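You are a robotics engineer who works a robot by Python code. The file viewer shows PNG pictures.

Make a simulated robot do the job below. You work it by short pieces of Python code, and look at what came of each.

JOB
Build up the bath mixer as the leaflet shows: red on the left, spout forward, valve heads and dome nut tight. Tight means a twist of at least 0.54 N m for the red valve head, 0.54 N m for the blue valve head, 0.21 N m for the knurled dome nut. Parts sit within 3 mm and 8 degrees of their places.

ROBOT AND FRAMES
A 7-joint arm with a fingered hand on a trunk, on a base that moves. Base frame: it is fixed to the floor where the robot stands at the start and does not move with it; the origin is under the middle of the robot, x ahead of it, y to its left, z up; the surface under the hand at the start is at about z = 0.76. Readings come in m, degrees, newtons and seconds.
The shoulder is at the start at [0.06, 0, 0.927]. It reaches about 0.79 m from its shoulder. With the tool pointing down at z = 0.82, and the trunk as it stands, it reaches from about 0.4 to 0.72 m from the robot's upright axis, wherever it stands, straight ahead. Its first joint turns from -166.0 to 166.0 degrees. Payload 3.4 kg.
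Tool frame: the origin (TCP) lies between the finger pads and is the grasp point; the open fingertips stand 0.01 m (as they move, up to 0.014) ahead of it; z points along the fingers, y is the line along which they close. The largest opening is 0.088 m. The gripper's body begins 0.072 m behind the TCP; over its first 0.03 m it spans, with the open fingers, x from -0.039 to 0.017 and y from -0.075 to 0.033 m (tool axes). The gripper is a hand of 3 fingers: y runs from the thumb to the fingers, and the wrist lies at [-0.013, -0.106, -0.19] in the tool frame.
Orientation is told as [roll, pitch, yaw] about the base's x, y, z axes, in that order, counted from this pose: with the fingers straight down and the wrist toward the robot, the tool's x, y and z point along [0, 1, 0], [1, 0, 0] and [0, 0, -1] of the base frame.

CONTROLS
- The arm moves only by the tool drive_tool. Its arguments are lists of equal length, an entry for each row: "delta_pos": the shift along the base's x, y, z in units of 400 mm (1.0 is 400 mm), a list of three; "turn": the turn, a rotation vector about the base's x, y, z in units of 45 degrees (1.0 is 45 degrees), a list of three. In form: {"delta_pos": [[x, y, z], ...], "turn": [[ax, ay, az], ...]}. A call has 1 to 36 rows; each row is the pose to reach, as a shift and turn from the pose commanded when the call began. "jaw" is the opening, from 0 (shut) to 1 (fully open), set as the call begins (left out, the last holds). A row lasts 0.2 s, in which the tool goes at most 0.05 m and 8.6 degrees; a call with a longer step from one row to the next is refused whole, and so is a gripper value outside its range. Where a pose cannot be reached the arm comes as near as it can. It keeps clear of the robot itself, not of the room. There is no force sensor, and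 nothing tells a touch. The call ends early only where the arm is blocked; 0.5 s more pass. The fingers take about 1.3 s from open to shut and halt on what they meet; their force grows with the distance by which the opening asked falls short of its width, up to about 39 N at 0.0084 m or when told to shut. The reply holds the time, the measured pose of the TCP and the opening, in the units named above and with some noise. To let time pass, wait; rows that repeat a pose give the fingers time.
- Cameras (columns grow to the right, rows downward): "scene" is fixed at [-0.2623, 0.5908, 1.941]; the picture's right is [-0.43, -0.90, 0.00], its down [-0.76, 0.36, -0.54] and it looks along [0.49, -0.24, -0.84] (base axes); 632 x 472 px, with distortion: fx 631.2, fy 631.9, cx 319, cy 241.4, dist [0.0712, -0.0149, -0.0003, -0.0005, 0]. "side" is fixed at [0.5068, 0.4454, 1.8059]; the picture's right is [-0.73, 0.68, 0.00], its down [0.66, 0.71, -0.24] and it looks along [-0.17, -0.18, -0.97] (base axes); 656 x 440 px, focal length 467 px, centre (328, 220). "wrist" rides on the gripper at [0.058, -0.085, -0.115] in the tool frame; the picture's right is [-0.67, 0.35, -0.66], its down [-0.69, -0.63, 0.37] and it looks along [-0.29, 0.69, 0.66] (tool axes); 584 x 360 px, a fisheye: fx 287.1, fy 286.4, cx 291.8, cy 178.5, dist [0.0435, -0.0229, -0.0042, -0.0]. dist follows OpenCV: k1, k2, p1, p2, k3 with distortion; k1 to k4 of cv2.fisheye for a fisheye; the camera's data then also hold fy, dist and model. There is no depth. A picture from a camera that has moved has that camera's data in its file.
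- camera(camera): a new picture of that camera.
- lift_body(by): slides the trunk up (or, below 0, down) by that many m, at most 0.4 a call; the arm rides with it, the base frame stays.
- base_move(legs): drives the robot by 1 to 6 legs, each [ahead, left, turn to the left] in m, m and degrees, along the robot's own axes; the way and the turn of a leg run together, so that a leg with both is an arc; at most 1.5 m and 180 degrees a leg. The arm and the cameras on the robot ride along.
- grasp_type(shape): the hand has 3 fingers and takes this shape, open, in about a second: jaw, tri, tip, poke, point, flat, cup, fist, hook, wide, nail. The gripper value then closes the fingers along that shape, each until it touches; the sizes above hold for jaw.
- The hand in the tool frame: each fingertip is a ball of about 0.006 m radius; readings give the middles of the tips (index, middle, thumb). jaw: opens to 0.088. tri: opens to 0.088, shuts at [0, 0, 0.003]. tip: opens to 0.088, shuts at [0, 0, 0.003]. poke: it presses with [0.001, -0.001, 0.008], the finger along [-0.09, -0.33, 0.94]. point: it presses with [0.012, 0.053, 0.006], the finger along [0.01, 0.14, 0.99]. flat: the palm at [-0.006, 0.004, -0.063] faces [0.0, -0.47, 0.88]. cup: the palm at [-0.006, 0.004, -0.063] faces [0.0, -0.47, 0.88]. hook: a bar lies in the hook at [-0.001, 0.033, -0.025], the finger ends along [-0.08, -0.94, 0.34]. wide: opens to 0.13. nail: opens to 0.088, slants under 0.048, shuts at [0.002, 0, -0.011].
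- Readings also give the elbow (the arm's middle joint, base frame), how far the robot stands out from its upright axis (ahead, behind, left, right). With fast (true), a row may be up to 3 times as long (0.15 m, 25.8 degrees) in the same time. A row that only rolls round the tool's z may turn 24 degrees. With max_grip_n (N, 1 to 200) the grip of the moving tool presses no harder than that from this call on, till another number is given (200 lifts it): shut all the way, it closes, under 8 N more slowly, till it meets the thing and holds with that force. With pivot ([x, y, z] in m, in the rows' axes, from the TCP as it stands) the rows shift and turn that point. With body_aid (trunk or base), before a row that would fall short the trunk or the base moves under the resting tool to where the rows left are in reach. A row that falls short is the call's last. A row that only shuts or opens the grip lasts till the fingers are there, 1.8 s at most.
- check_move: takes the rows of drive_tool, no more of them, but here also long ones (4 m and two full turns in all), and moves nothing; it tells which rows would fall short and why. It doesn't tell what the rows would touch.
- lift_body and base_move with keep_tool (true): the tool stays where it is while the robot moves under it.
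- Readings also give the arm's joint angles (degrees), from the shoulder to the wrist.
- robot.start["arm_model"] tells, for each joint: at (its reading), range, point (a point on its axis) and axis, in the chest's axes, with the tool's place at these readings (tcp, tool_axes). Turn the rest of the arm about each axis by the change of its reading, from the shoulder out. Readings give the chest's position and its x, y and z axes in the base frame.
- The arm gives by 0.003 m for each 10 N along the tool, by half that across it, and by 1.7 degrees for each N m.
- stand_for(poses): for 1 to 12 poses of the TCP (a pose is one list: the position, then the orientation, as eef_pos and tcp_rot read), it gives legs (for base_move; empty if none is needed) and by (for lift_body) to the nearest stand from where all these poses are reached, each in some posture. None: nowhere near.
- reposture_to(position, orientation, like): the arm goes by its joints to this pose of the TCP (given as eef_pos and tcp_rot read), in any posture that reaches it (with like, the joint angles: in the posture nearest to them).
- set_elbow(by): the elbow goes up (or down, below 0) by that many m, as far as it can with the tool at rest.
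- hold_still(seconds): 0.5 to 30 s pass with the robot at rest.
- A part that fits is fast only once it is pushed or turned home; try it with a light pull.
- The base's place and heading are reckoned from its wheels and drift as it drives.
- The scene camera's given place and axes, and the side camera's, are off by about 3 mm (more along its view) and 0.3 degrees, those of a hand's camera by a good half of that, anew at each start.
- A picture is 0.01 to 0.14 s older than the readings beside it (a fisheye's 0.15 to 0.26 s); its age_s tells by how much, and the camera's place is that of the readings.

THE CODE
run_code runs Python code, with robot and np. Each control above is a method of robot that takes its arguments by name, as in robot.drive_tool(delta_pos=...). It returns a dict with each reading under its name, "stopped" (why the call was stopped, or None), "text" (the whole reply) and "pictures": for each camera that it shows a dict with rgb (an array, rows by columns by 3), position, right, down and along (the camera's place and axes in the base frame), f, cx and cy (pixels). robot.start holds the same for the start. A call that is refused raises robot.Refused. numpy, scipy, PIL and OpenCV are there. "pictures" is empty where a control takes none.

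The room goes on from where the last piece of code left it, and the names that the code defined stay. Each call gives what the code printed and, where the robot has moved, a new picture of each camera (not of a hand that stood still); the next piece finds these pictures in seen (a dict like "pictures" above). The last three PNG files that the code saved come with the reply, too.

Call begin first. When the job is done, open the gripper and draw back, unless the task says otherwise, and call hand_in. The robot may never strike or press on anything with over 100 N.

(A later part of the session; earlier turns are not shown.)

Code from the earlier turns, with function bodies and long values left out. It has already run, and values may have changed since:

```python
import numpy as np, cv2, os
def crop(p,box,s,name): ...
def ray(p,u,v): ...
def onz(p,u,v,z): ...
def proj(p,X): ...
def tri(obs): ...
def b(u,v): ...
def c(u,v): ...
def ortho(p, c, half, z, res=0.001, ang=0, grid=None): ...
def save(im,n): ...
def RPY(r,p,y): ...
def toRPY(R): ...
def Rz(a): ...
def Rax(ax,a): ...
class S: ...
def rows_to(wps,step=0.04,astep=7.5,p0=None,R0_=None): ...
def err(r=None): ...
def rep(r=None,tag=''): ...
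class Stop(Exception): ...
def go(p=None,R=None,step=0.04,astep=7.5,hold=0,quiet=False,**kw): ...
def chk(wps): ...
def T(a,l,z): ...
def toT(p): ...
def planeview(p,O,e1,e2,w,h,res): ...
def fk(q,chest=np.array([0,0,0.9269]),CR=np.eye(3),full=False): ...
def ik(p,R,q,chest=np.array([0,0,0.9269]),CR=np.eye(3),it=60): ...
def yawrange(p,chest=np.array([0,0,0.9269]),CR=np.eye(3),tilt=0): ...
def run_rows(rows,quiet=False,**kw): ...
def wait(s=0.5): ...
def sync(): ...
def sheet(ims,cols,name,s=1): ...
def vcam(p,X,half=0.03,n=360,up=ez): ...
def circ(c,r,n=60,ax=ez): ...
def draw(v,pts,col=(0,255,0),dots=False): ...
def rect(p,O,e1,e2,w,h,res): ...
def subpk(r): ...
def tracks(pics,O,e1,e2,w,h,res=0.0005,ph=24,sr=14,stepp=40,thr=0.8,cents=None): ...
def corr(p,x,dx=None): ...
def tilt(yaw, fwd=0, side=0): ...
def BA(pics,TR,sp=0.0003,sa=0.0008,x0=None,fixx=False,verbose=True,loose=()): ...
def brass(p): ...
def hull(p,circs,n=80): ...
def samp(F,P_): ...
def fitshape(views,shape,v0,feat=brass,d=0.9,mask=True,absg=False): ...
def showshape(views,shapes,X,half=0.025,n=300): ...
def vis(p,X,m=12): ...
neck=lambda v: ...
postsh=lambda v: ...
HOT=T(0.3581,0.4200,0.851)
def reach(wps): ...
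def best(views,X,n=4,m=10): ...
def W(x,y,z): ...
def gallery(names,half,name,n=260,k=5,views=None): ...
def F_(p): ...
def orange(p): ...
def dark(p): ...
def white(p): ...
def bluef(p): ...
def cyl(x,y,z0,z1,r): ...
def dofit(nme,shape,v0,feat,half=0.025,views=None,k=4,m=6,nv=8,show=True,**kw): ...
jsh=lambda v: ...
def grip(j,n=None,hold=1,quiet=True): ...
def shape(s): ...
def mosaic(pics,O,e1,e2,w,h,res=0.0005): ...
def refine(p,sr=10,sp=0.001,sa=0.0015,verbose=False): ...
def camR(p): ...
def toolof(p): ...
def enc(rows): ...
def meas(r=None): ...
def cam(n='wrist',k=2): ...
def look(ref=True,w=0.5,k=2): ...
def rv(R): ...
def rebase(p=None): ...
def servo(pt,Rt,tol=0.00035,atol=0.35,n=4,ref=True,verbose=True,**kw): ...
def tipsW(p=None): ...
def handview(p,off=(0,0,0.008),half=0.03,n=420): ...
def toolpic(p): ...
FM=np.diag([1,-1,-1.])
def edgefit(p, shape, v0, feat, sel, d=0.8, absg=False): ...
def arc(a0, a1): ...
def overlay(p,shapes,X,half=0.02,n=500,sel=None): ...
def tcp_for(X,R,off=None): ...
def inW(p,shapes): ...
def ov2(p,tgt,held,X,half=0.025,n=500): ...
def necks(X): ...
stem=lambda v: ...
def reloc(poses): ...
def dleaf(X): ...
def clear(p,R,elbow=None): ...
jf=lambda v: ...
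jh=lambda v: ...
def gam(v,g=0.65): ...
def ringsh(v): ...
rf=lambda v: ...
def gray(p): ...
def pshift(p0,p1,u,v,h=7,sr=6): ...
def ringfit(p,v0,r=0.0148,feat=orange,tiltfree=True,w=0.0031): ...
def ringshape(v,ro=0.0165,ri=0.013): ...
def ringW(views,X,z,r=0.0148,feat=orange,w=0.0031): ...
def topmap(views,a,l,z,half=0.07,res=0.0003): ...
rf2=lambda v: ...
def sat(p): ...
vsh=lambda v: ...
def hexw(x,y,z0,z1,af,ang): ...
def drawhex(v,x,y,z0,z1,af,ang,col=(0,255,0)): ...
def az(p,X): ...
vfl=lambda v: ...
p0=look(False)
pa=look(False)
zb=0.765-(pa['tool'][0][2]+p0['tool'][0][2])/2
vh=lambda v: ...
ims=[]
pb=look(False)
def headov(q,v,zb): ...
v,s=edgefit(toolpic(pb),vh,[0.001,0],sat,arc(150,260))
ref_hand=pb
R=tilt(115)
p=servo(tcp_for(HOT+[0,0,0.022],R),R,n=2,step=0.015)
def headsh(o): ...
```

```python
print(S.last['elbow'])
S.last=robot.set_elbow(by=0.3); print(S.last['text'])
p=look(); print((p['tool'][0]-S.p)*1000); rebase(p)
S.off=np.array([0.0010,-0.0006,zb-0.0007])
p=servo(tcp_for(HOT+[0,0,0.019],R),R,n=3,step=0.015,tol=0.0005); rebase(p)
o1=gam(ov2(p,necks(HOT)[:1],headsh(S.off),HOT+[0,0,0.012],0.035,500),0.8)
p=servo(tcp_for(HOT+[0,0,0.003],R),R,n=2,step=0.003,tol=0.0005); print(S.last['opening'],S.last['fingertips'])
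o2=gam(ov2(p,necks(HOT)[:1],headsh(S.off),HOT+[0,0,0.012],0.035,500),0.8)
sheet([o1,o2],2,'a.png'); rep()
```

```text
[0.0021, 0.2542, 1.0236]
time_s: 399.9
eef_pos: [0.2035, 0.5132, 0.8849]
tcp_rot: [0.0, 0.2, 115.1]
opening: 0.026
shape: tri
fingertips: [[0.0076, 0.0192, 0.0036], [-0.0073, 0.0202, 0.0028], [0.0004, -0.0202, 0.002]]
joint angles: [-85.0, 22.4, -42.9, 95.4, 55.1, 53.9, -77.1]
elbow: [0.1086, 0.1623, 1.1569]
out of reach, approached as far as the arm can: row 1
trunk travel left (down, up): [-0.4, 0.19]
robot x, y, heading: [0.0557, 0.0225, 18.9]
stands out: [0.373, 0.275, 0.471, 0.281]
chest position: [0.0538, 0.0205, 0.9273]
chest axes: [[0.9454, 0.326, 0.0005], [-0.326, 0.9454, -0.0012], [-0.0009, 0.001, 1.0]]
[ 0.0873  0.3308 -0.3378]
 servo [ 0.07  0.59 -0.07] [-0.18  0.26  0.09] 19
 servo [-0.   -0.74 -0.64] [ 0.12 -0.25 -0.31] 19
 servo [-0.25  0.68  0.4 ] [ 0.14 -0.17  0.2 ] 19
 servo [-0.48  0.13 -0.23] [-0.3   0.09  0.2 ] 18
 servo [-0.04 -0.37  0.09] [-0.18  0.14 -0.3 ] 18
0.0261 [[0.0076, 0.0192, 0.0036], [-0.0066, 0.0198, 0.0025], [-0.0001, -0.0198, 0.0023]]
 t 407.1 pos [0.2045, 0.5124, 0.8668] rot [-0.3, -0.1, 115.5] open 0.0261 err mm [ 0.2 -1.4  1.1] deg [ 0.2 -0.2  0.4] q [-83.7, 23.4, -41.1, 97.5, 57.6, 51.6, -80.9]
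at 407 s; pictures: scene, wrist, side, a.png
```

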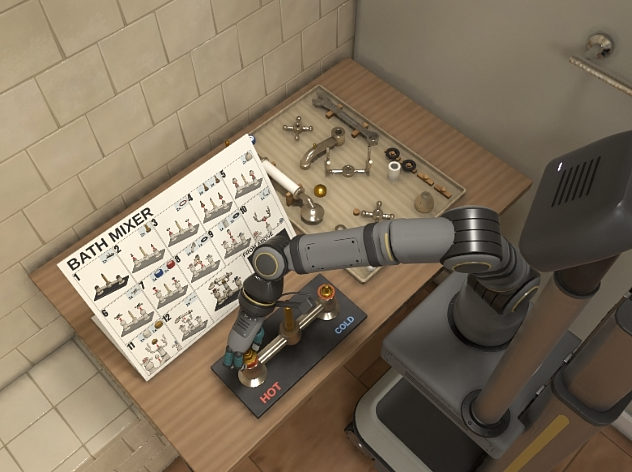

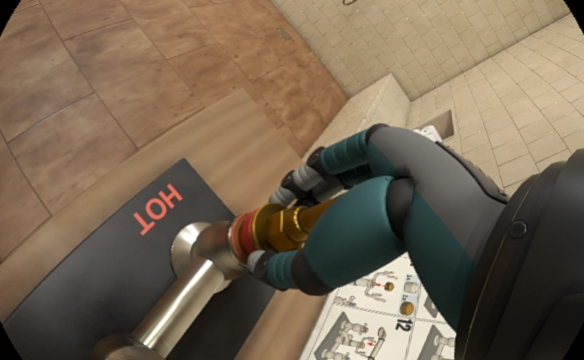

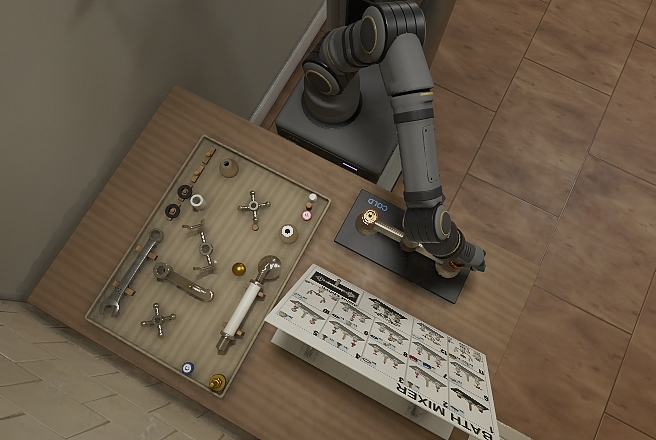

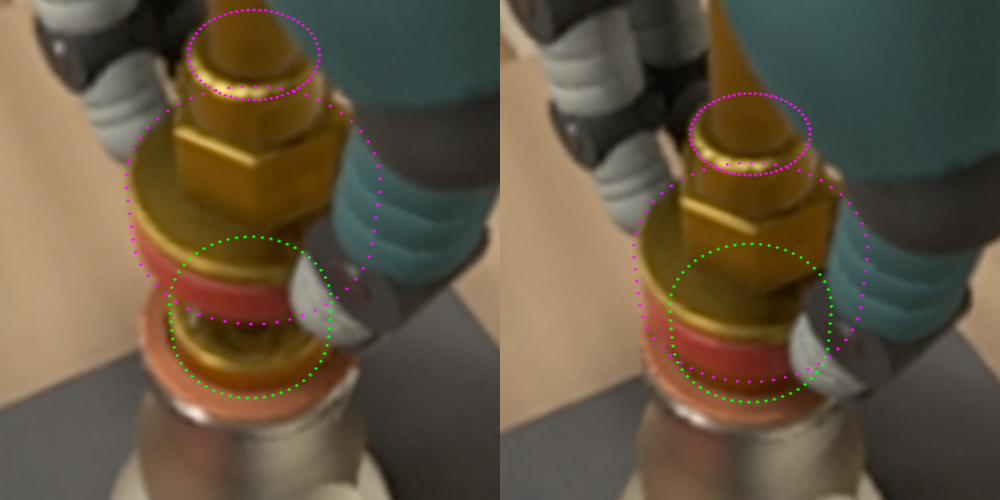

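```python
rebase(p); p0=p; ims=[]
S.off=np.array([0.0006,-0.0004,zb-0.0007])
for dz in (0.001,-0.0005,-0.002,-0.0035,-0.005):
    go(tcp_for(HOT+[0,0,dz],R),R,quiet=True); p=look()
    e=(p['tool'][0]-S.p)*1000
    print(dz,e.round(2),rv(p['tool'][1]@R.T).round(2),'hex',pshift(p0,p,276,228,9),'thumb',pshift(p0,p,258,264),'index',pshift(p0,p,290,185),S.last['opening'])
    ims.append(gam(ov2(p,[],headsh(S.off),HOT+[0,0,0.008],0.03,380),0.8))
    if e[2]>1.3: break
sheet(ims,5,'a.png')
```

```text
0.001 [-0.52 -0.22 -0.1 ] [-0.32  0.01  0.29] hex (0.88, -0.86) thumb (-1.08, -0.1) index (-0.21, 0.27) 0.026
-0.0005 [-0.43 -0.15  0.1 ] [-0.26  0.01  0.29] hex (-1.81, 1.87) thumb (-1.11, -0.06) index (-0.36, 0.23) 0.026
-0.002 [-0.61 -0.03  1.29] [-0.22  0.01  0.26] hex (-1.21, -0.23) thumb (-1.06, 0.07) index (-0.52, -0.12) 0.026
-0.0035 [-0.49 -0.08  2.39] [-0.14  0.03  0.29] hex (-1.03, 1.7) thumb (-1.05, 0.08) index (-0.39, 0.25) 0.0262
at 411 s; pictures: scene, wrist, side, a.png
```

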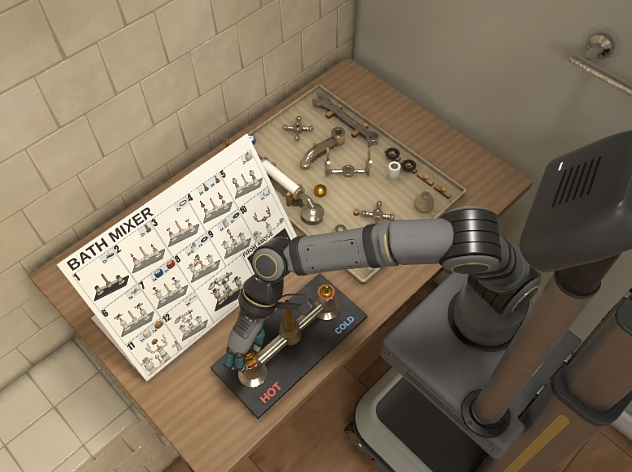

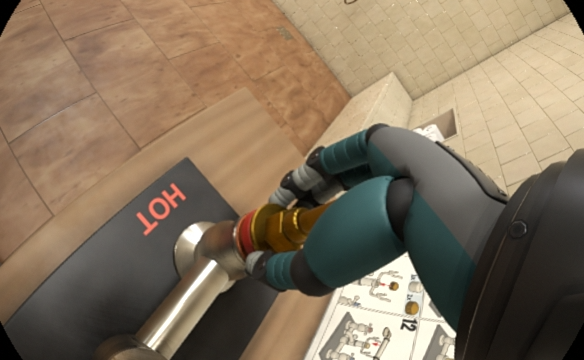

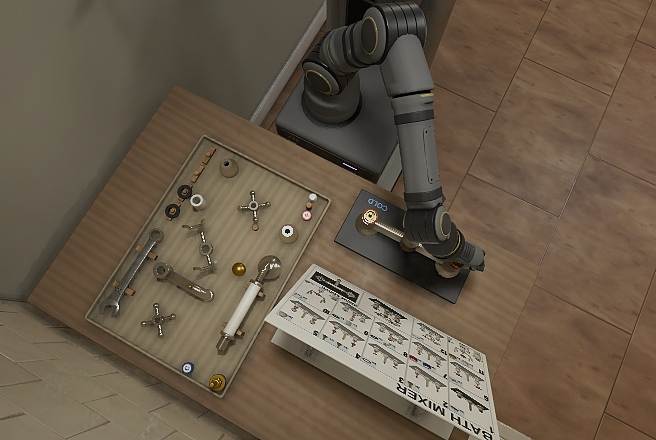

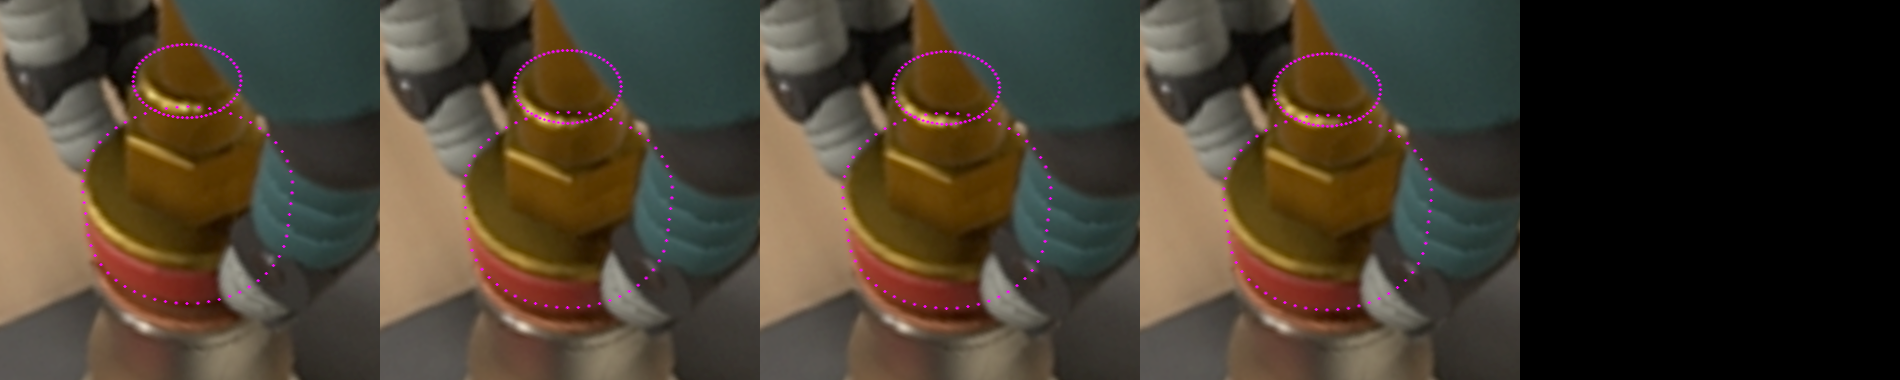

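```python
def yawof(R): return np.degrees(np.arctan2(R[1,1],R[0,1]))
def turn(C,deg,dz=0,astep=6,**kw):
    n=max(1,int(np.ceil(abs(deg)/astep))); c_=np.array([C[0],C[1],0]); rows=[]
    for i in range(1,n+1):
        Q=Rz(deg*i/n); rows.append((c_+Q@(S.p-c_)+[0,0,dz*i/n],Q@S.R))
    return run_rows(rows,True,**kw)
def st(p,tag=''):
    tp,tR=p['tool']; b_=tp+tR@FM@S.off
    print(tag,'yaw %.1f'%yawof(S.R),'e',((tp-S.p)*1000).round(2),'rot',rv(tR@S.R.T).round(2),'bottom z %.1f'%(b_[2]*1000),'open',S.last['opening'],'lm',p.get('nlm'))
ims=[]
for k in range(4):
    turn(HOT,-30,-0.0001); p=look(); st(p)
    ims.append(gam(ov2(p,[],headsh(S.off),HOT+[0,0,0.008],0.03,400),0.8))
sheet(ims,4,'a.png'); rep()
```

```text
yaw 85.0 e [-1.1  -0.21  2.51] rot [0.05 0.2  0.35] bottom z 849.9 open 0.0264 lm 15
 yaw 55.0 e [-1.24 -0.77  1.88] rot [ 0.04  0.22 -0.02] bottom z 849.2 open 0.0266 lm 66
 yaw 25.0 e [-1.58 -0.21  1.46] rot [ 0.16 -0.03  0.26] bottom z 848.7 open 0.0266 lm 87
 yaw -5.0 e [-1.7   0.23  1.27] rot [ 0.19 -0.25 -0.05] bottom z 848.4 open 0.027 lm 97
 t 420.4 pos [0.2032, 0.5119, 0.8601] rot [0.2, -0.2, -4.9] open 0.027 err mm [ 0.5 -1.4  1.3] deg [ 0.2 -0.2 -0. ] q [-105.9, 40.9, -49.5, 79.3, -7.8, 70.2, 91.3]
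at 420 s; pictures: scene, wrist, side, a.png
```

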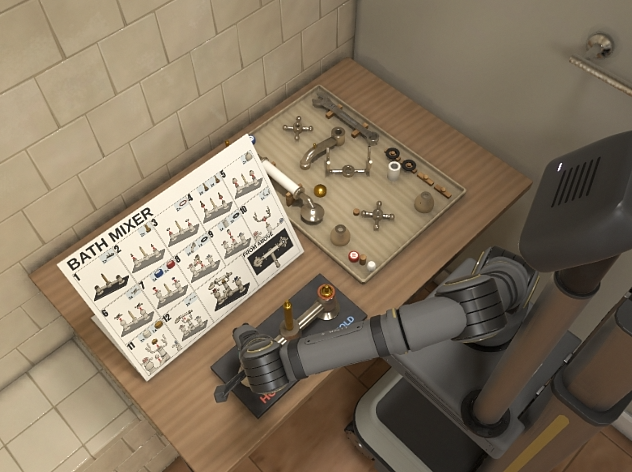

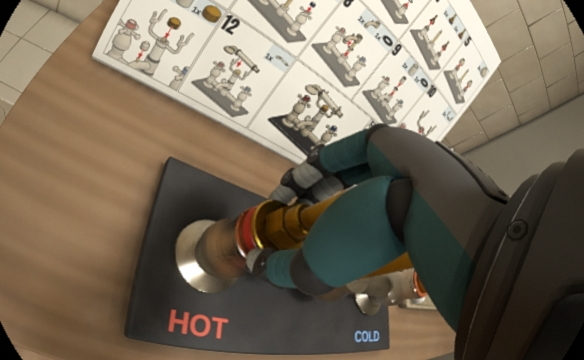

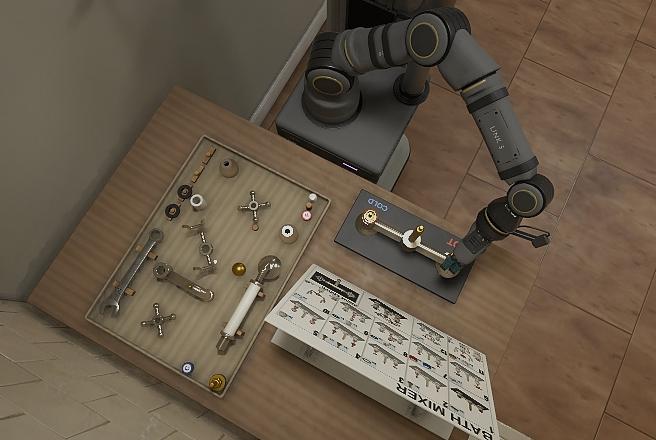

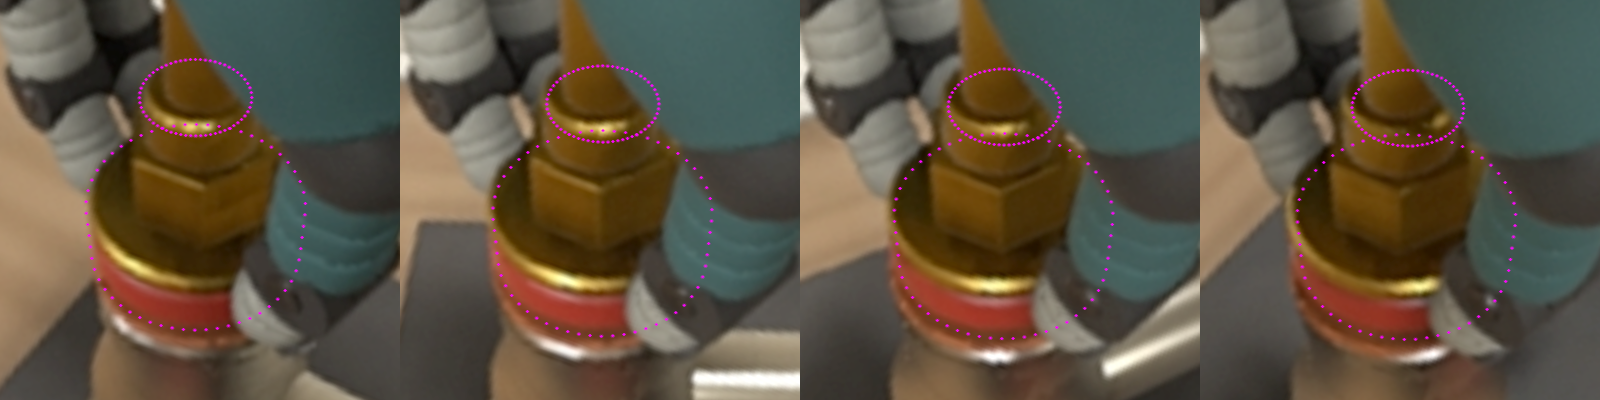

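```python
go(S.p+[0,0,0.003],quiet=True,step=0.0015); p=look(); st(p,'pull')
go(S.p+[0,0,-0.0016],quiet=True); p=look(); st(p,'back')
grip(0.55); p1=look(); st(p1,'open'); rebase(p1)
go(HOT+[0,0,0.04],quiet=True); 
HV=[look()]
for y in (55,115):
    turn(HOT,y-yawof(S.R),astep=15); HV.append(look())
def headfit(views,C,z0):
    sh=lambda v:[cyl(v[0],v[1],v[2]+0.060,v[2]+0.045,0.0047)]
    v,s=fitshape(views,sh,[C[0],C[1],z0],brass,mask=False); return v,s
v,s=headfit(HV,HOT,0.849); print((v-[HOT[0],HOT[1],0])*1000,s)
def headW(C,z): return [cyl(C[0],C[1],z+0.010,z,0.0163),cyl(C[0],C[1],z+0.031,z+0.031,0.0075),cyl(C[0],C[1],z+0.06,z+0.04,0.0047)]
sheet([gam(ov2(q,headW(HOT,0.849),[],HOT+[0,0,0.024],0.04,500),0.8) for q in HV],3,'a.png')
```

```text
pull yaw -5.0 e [-1.8   0.19 -0.87] rot [ 0.06 -0.15 -0.07] bottom z 849.2 open 0.0269 lm 97
back yaw -5.0 e [-1.86  0.56  0.28] rot [ 0.07 -0.17 -0.04] bottom z 848.8 open 0.0269 lm 97
open yaw -5.0 e [-2.35 -0.04 -0.29] rot [ 0.12 -0.12  0.03] bottom z 848.2 open 0.0466 lm 97
[  0.0465   0.1501 849.3217] 0.23259895
at 429 s; pictures: scene, wrist, side, a.png
```

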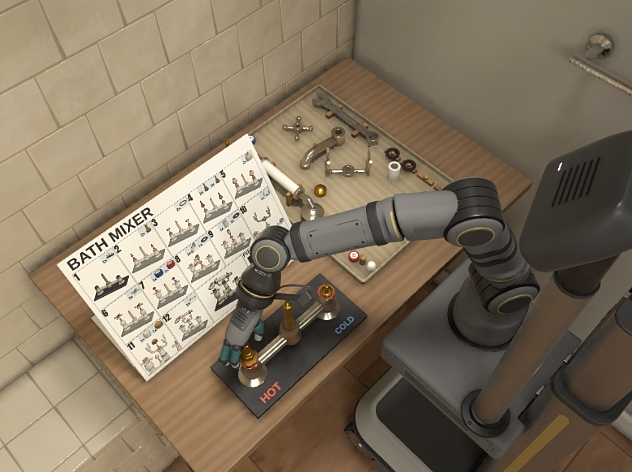

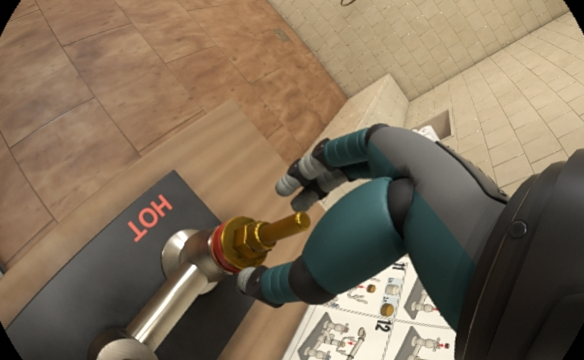

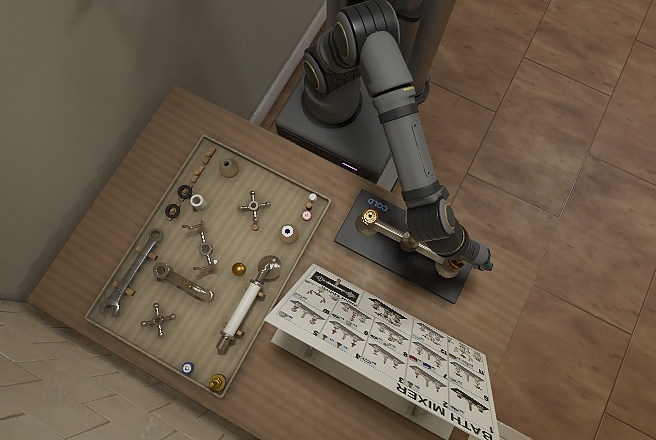

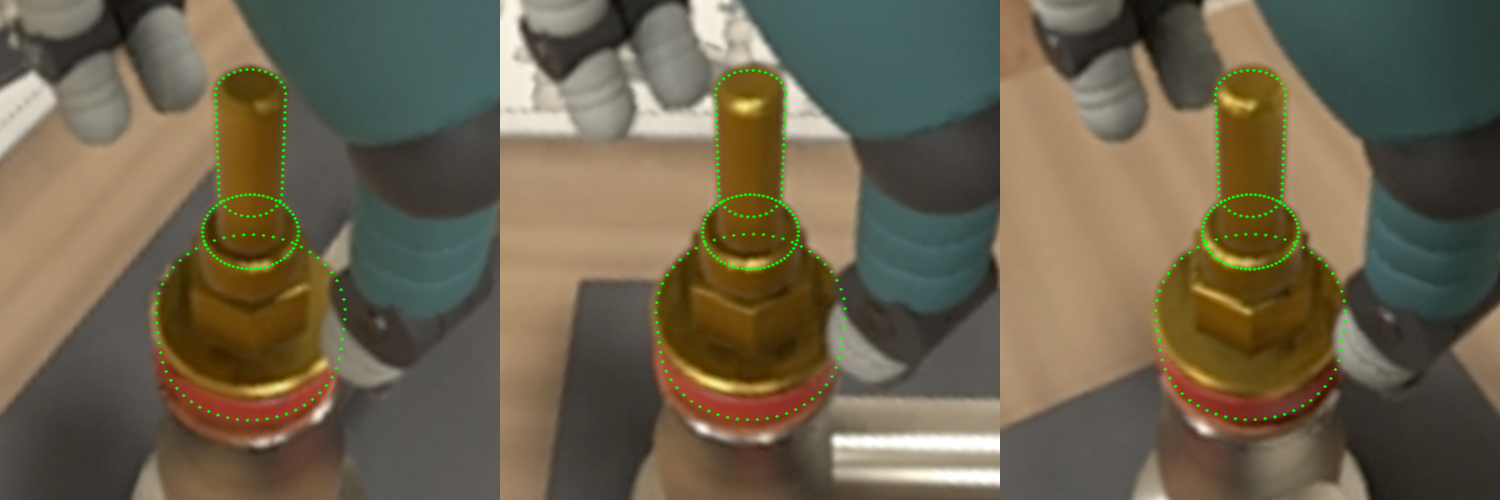

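```python
def stroke(C,zbot,y0,y1,jaw=0.27,opn=0.55,pitch=0.0025,gh=0.0085,seg=60,press=0.0003,lag=0.9,zup=0.04,fit=True):
    R=tilt(y0); g=np.array([C[0],C[1],zbot+gh])-R@np.array([0.0003,0.0003,0])
    p=servo(g,R,n=2,step=0.012,verbose=False,tol=0.0006); rebase(p); go(g,R,quiet=True)
    S.off=np.array([0.0003,-0.0003,-gh])
    grip(jaw); go(S.p-[0,0,press],quiet=True); p=look(); st(p,'grip'); pics=[p]
    y=y0
    while y>y1+1:
        d=min(seg,y-y1); turn(C,-d,-pitch*d/360); y-=d; p=look(); st(p,'    '); pics.append(p)
        if rv(p['tool'][1]@S.R.T)[2]>lag: print('lag!'); break
    return pics
def unwind(C,zbot,y0,opn=0.55,zup=0.04):
    grip(opn); p=look(); rebase(p)
    go(np.array([C[0],C[1],0.851+zup]),quiet=True,step=0.02); vs=[look()]
    ya=yawof(S.R)
    for y in ((ya+y0)/2,y0):
        turn(C,y-yawof(S.R),astep=15); vs.append(look())
    v,s=headfit(vs,C,zbot); print('HEAD',((v-[C[0],C[1],0])*1000).round(2),round(float(s),2)); return v[2],vs
def handstrip(pics,n=260): return [gam(vcam(toolpic(q),[0,0,0.004],0.026,n),0.75) for q in pics]
zb_hot=0.8493; ims=[]
for k in range(2):
    pics=stroke(HOT,zb_hot,115,-5); ims+=handstrip(pics)
    zb_hot,vs=unwind(HOT,zb_hot-0.0008,115)
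sheet(ims,6,'a.png')
```

```text
grip yaw 115.0 e [ 0.46 -0.5   0.19] rot [ 0.04 -0.03 -0.02] bottom z 849.2 open 0.026 lm 17
     yaw 55.0 e [-1.16 -0.7   0.4 ] rot [ 0.19 -0.18 -0.16] bottom z 849.0 open 0.0267 lm 66
     yaw -5.0 e [-1.77  0.13  0.23] rot [ 0.2  -0.35  0.05] bottom z 848.4 open 0.0267 lm 97
HEAD [ -0.02   0.09 848.98] 0.23
grip yaw 115.0 e [-0.14 -0.14 -0.27] rot [-0.13  0.22 -0.08] bottom z 848.4 open 0.0262 lm 17
     yaw 55.0 e [-0.25 -0.39 -0.02] rot [ 0.05 -0.07 -0.07] bottom z 848.2 open 0.0262 lm 67
     yaw -5.0 e [-0.66  0.17 -0.01] rot [ 0.13 -0.24  0.07] bottom z 847.8 open 0.0266 lm 97
HEAD [  0.09   0.15 848.5 ] 0.23
at 468 s; pictures: scene, wrist, side, a.png
```

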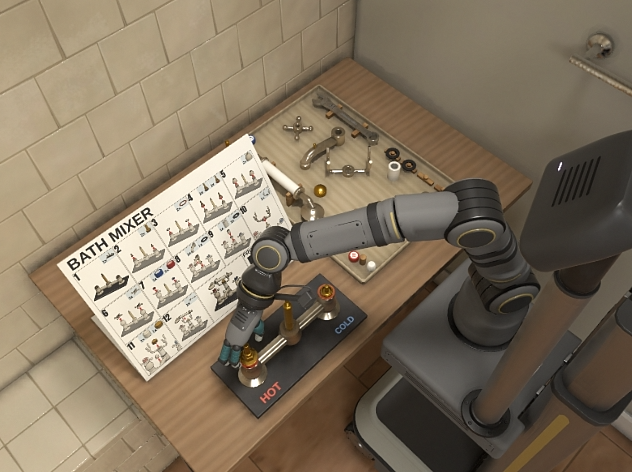

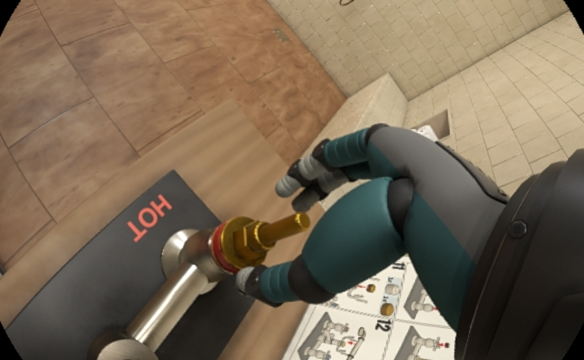

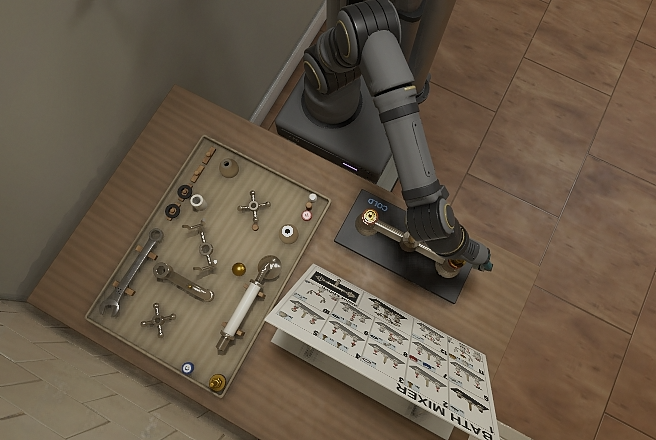

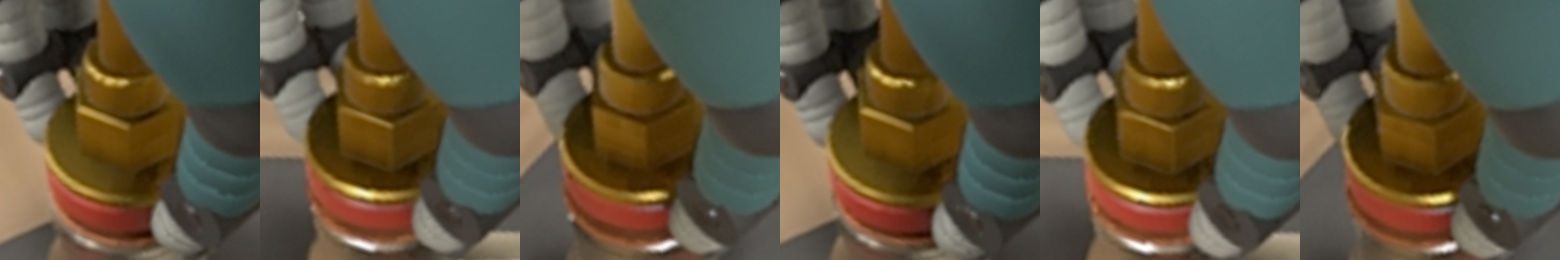

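```python
ims=[]; zb_hot=0.8485
for k in range(6):
    pics=stroke(HOT,zb_hot,115,-5,pitch=0.0013,gh=0.009,lag=0.55); ims+=handstrip(pics,200)+[np.zeros((200,200,3),np.uint8)]*(3-len(pics))
    lagged=rv(pics[-1]['tool'][1]@S.R.T)[2]>0.55
    z,vs=unwind(HOT,zb_hot-0.0004,115)
    d=zb_hot-z; zb_hot=z
    if lagged or d<0.00012: break
sheet(ims,9,'a.png')
```

```text
grip yaw 115.0 e [-0.   -0.77 -0.18] rot [-0.09  0.09 -0.06] bottom z 848.0 open 0.0252 lm 17
     yaw 55.0 e [-0.7  -0.37  0.33] rot [-0.24 -0.35  0.24] bottom z 848.3 open 0.0261 lm 65
     yaw -5.0 e [-1.92  0.35  0.48] rot [-0.49 -0.16  0.22] bottom z 848.2 open 0.026 lm 95
HEAD [  0.01   0.11 848.02] 0.23
grip yaw 115.0 e [ 0.34 -0.39  0.36] rot [ 0.01  0.11 -0.31] bottom z 848.1 open 0.0255 lm 17
     yaw 55.0 e [-0.29 -0.53  0.42] rot [ 0.15 -0.27  0.03] bottom z 847.9 open 0.0264 lm 65
     yaw -5.0 e [-1.08 -0.42  0.29] rot [ 0.1  -0.5  -0.11] bottom z 847.6 open 0.0264 lm 97
HEAD [ -0.     0.15 847.49] 0.23
grip yaw 115.0 e [ 0.16 -0.29 -0.07] rot [-0.02  0.12 -0.02] bottom z 847.1 open 0.0255 lm 17
     yaw 55.0 e [-0.89 -0.95  0.53] rot [0.01 0.23 0.15] bottom z 847.5 open 0.0256 lm 65
     yaw -5.0 e [-1.48  0.14 -0.18] rot [-0.01 -0.19 -0.13] bottom z 846.6 open 0.0261 lm 97
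HEAD [ -0.     0.13 846.93] 0.23
grip yaw 115.0 e [1.61 0.14 0.18] rot [-0.19 -0.01 -0.07] bottom z 846.8 open 0.025 lm 17
     yaw 55.0 e [-0.01 -0.74  0.75] rot [-0.06  0.11  0.13] bottom z 847.2 open 0.0264 lm 66
     yaw -5.0 e [-1.56 -0.41  0.28] rot [-0.02 -0.2  -0.04] bottom z 846.5 open 0.0279 lm 95
HEAD [ -0.1    0.09 846.4 ] 0.23
grip yaw 115.0 e [0.43 0.24 0.18] rot [-0.05  0.06  0.06] bottom z 846.3 open 0.0245 lm 17
     yaw 55.0 e [-0.6  -0.37  0.74] rot [ 0.25  0.17 -0.11] bottom z 846.6 open 0.0266 lm 67
     yaw -5.0 e [-1.19  0.29  0.82] rot [ 0.17 -0.25 -0.15] bottom z 846.5 open 0.0258 lm 99
HEAD [  0.06   0.11 845.83] 0.23
grip yaw 115.0 e [ 0.06  0.19 -0.09] rot [-0.09  0.03  0.16] bottom z 845.4 open 0.0257 lm 17
     yaw 55.0 e [-0.49 -0.44  0.28] rot [-0.07 -0.07  0.26] bottom z 845.6 open 0.0256 lm 66
     yaw -5.0 e [-1.04  1.04 -0.23] rot [ 0.12 -0.05  0.45] bottom z 844.9 open 0.0263 lm 94
HEAD [ -0.07   0.1  845.45] 0.23
at 588 s; pictures: scene, wrist, side, a.png
```

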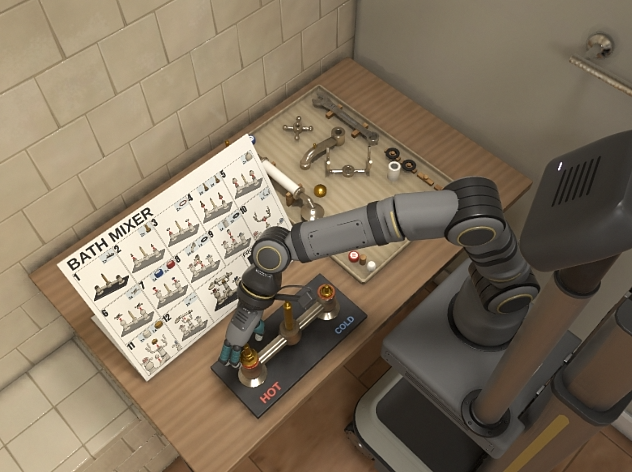

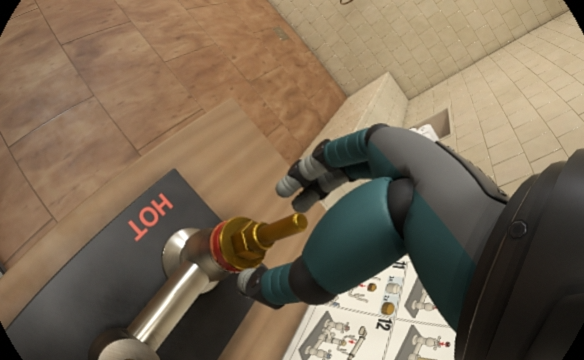

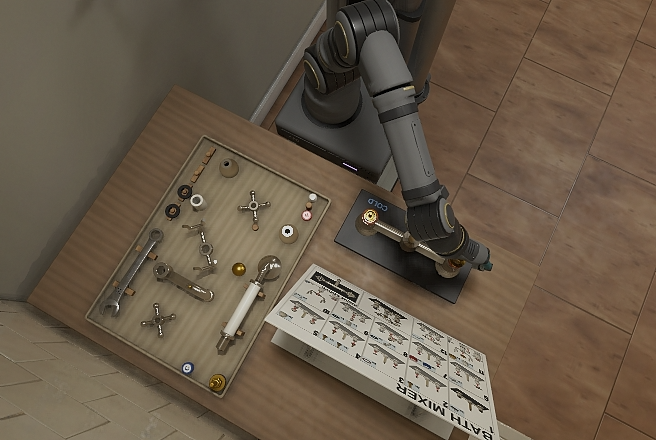

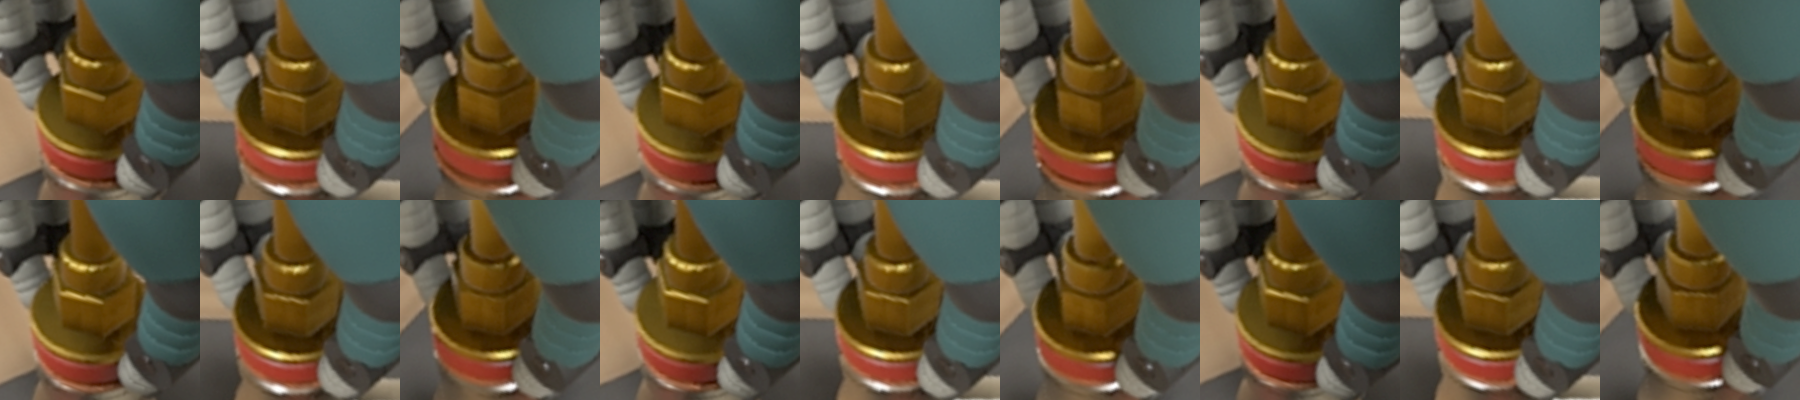

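```python
def hexang(views,C,zb,af=0.018,z0=0.010,z1=0.0218,plot=False):
    angs=np.arange(0,60,0.5); sc_=np.zeros(len(angs))
    for p in views:
        g=np.log(cv2.GaussianBlur(F_(p)[...,:2].mean(2),(0,0),0.5)+10)
        for i,a in enumerate(angs):
            top,bot=hexw(C[0],C[1],zb+z0,zb+z1,af,a); s=0; n=0
            for k in range(6):
                m=(top[k]+top[k+1])/2; nrm=m-[C[0],C[1],zb+z1]; nrm/=np.linalg.norm(nrm); d=p['position']-m; d[2]=0; d/=np.linalg.norm(d)
                if nrm@d<0.05: continue
                for a_,b_,ridge in ((top[k],top[k+1],1),(bot[k],bot[k+1],0),(top[k],bot[k],0),(top[k+1],bot[k+1],0)):
                    uv=proj(p,np.linspace(a_,b_,12)[1:-1]); t=uv[-1]-uv[0]; L=np.linalg.norm(t); t/=L; nn=np.array([-t[1],t[0]])
                    ok=(uv[:,1]<243) if p.get('near',True) else np.ones(len(uv),bool)
                    if ok.sum()<3: continue
                    uv=uv[ok]
                    e=abs((samp(g,uv+nn*0.8)-samp(g,uv-nn*0.8)).mean())
                    if ridge: e=max(e,(samp(g,uv)-0.5*(samp(g,uv+nn*1.5)+samp(g,uv-nn*1.5))).mean()*1.5)
                    s+=e*L*ok.mean(); n+=L*ok.mean()
            sc_[i]+=s/max(n,1)
    k=np.exp(-0.5*(np.arange(-6,7)/2.0)**2); s2=np.convolve(np.r_[sc_[-6:],sc_,sc_[:6]],k/k.sum(),'valid')
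    return float(angs[np.argmax(s2)]),float(s2.max()/s2.mean())
for q in vs: q['near']=False
print([hexang([q],HOT,zb_hot) for q in vs],hexang(vs,HOT,zb_hot))
print([ (round(yawof(q['tool'][1]),1),hexang([q],HOT,zb_hot)) for q in pics])
a,_=hexang(vs,HOT,zb_hot)
sheet([drawhex(gam(vcam(q,HOT+[0,0,0.008],0.022,400),0.75),HOT[0],HOT[1],zb_hot+0.010,zb_hot+0.0218,0.018,a) for q in vs],3,'a.png')
```

```text
[(9.0, 1.3252593921787406), (15.5, 1.3775931952939602), (14.0, 1.7211252690561727)] (14.5, 1.497806520205187)
[(np.float64(115.2), (44.0, 1.2047090736996207)), (np.float64(55.3), (13.5, 1.077352867591211)), (np.float64(-4.5), (30.0, 1.1811995070843937))]
at 588 s; pictures: a.png
```

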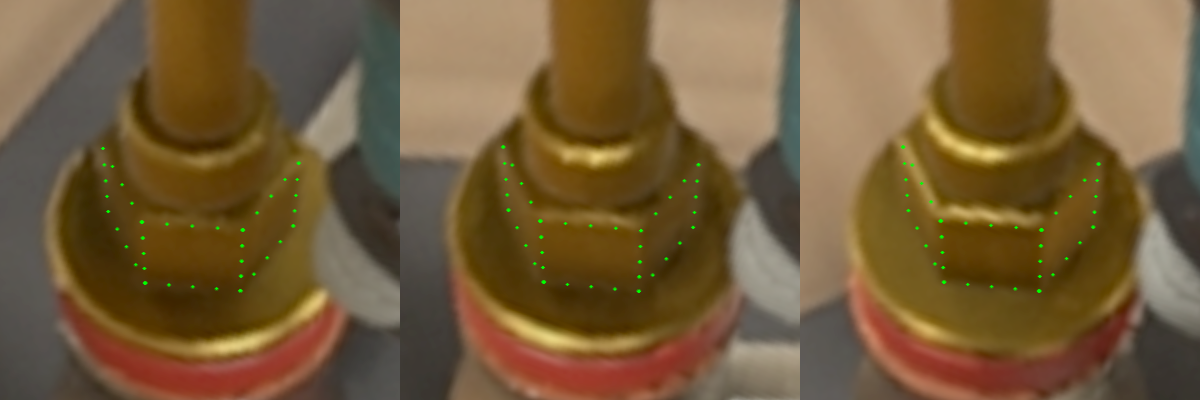

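```python
import functools
_hexang=hexang
def hexang(views,C,zb): return _hexang(views,C,zb,0.018,0.0107,0.0228)
print(hexang(vs,HOT,zb_hot))
go(HOT+[0,0,0.04],tilt(95),quiet=True,astep=12)
pics=stroke(HOT,zb_hot,95,55,jaw=0.18,pitch=0.0015,gh=0.009,seg=10,lag=1.5)
print([hexang([q],HOT,zb_hot) for q in pics])
sheet(handstrip(pics,360),5,'a.png')
```

```text
(15.0, 1.4383078748927318)
grip yaw 95.0 e [0.09 0.5  0.09] rot [-0.07 -0.07 -0.05] bottom z 845.2 open 0.0212 lm 13
     yaw 85.0 e [-0.47  0.44  0.19] rot [0.02 0.34 0.36] bottom z 845.3 open 0.0211 lm 16
     yaw 75.0 e [-1.51  0.88  0.42] rot [0.11 0.27 0.96] bottom z 845.5 open 0.0205 lm 27
     yaw 65.0 e [-3.52  6.85  0.7 ] rot [0.62 0.25 0.47] bottom z 845.7 open 0.0174 lm 41
     yaw 55.0 e [-3.01  7.87  3.23] rot [0.88 0.03 0.21] bottom z 848.2 open 0.0136 lm 62
[(14.0, 1.6146813730592928), (3.0, 1.4063536202731215), (1.0, 1.2763965406336124), (3.5, 1.7382496588479297), (51.0, 1.6621369123629266)]
at 601 s; pictures: scene, wrist, side, a.png
```

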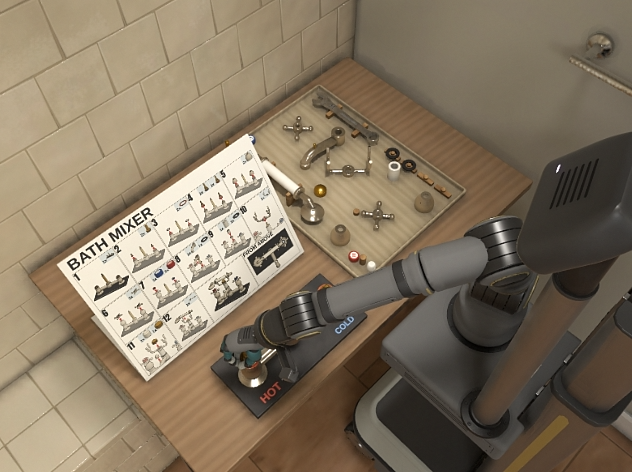

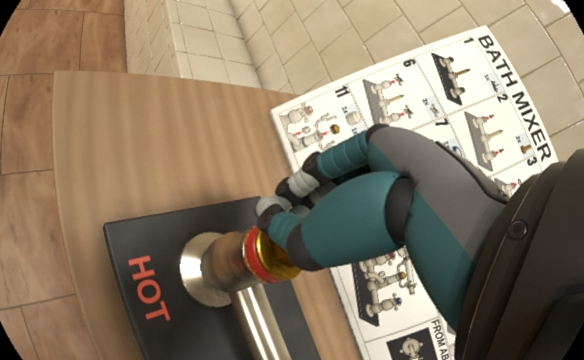

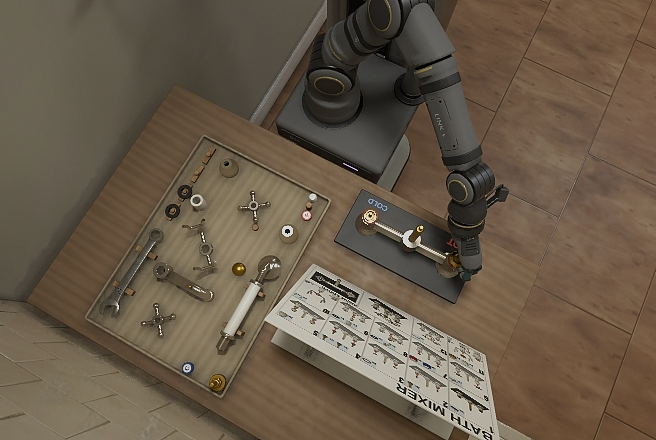

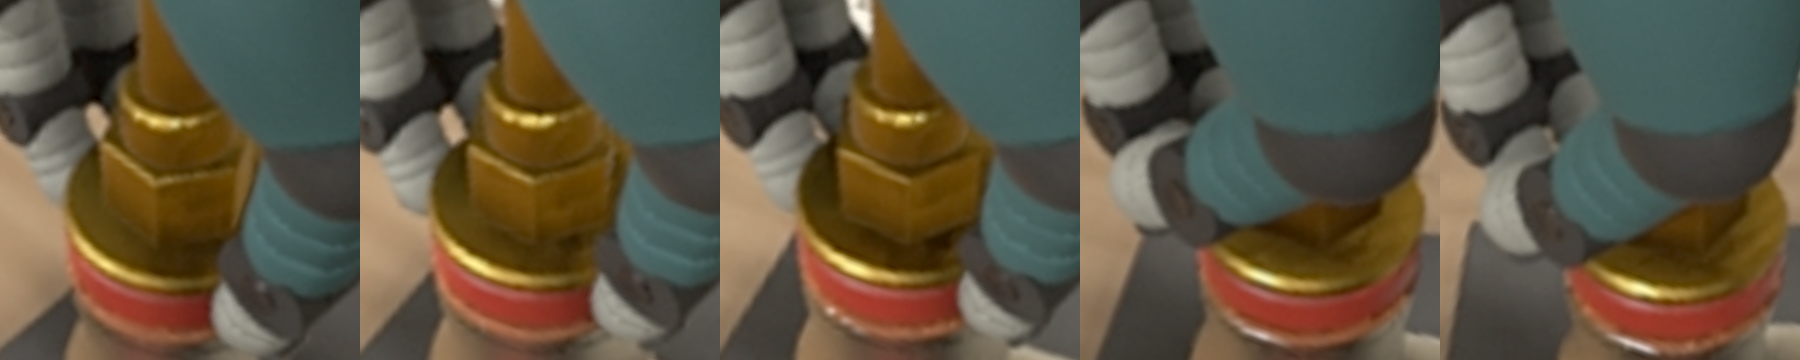

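```python
p=S.pic; S_target=p['tool'][0]
go(S.p+(S_target-S.p)*0.8,quiet=True,jaw=0.6,hold=3); p=look(); st(p); print(S.last['fingertips'])
z,vs=unwind(HOT,zb_hot,115,opn=0.6)
for q in vs: q['near']=False
zb_hot=z; print([hexang([q],HOT,zb_hot) for q in vs],hexang(vs,HOT,zb_hot))
a,_=hexang(vs,HOT,zb_hot)
sheet([drawhex(gam(vcam(q,HOT+[0,0,0.008],0.026,400),0.75),HOT[0],HOT[1],zb_hot+0.0107,zb_hot+0.0228,0.018,a) for q in vs],3,'a.png'); print(S.last['fingertips'])
```

```text
yaw 55.0 e [ 0.15  0.42 -0.62] rot [ 0.08 -0.01  0.02] bottom z 846.9 open 0.0519 lm 64
[[0.0065, 0.0318, 0.0027], [-0.0076, 0.0321, 0.0023], [-0.0002, -0.0333, 0.0025]]
HEAD [  0.02   0.05 845.69] 0.23
[(11.0, 1.288749466353525), (10.5, 1.5292261616911207), (9.5, 1.5811629316717715)] (10.0, 1.4687137896804527)
[[0.0065, 0.0318, 0.0027], [-0.0076, 0.0321, 0.0023], [-0.0002, -0.0333, 0.0025]]
at 608 s; pictures: scene, wrist, side, a.png
```

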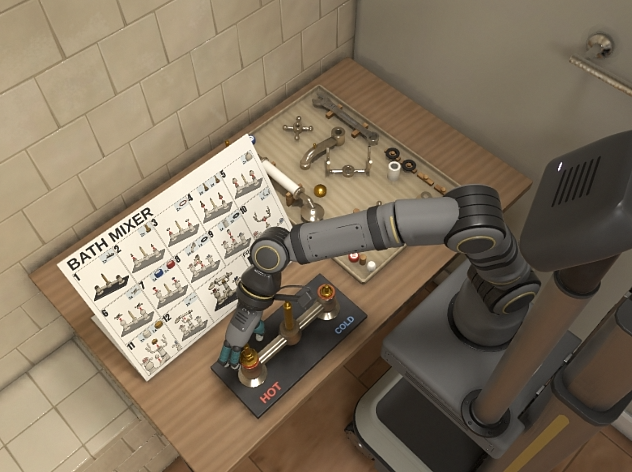

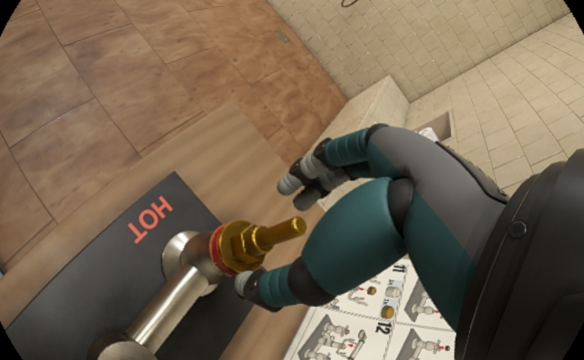

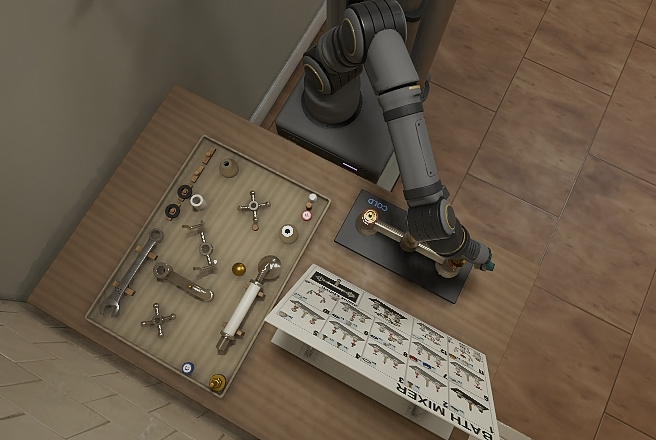

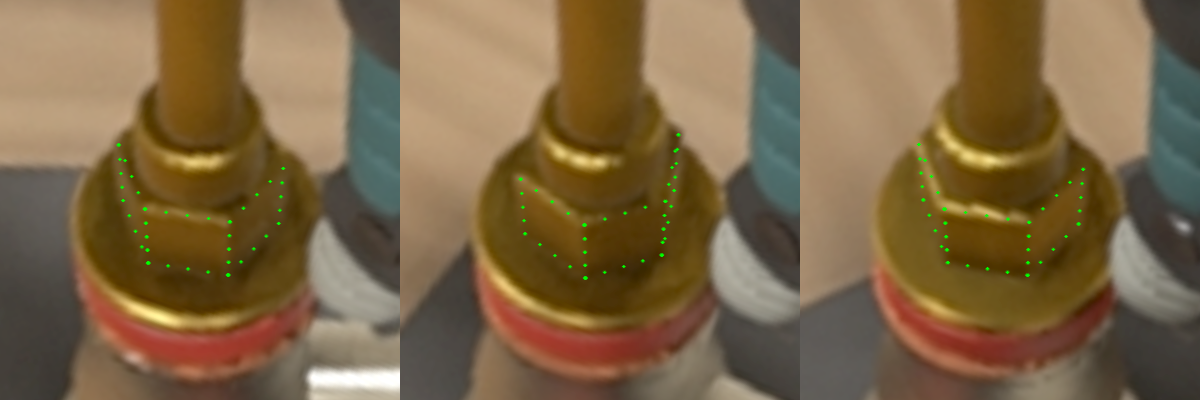

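```python
HEXA={'hot':10.0}
go([S.p[0],S.p[1],0.99],quiet=True); go(T(0.43,0.25,1.0),tilt(60),quiet=True); go(T(0.48,0.0,0.93),tilt(30),quiet=True)
def elbow_up():
    S.last=robot.set_elbow(by=0.3); print('elbow',S.last['elbow'],S.last['joint angles'])
elbow_up()
S.last=robot.lift_body(by=0.11); sync(); print(S.last['chest position'],S.last['trunk travel left (down, up)'],S.last['stopped'])
```

```text
elbow [0.0868, -0.0355, 1.1767] [-37.5, -23.3, -37.3, 125.7, -9.8, 36.8, -7.4]
[0.0562, 0.0192, 1.0359] [-0.51, 0.08] None
at 616 s; pictures: scene, wrist, side
```

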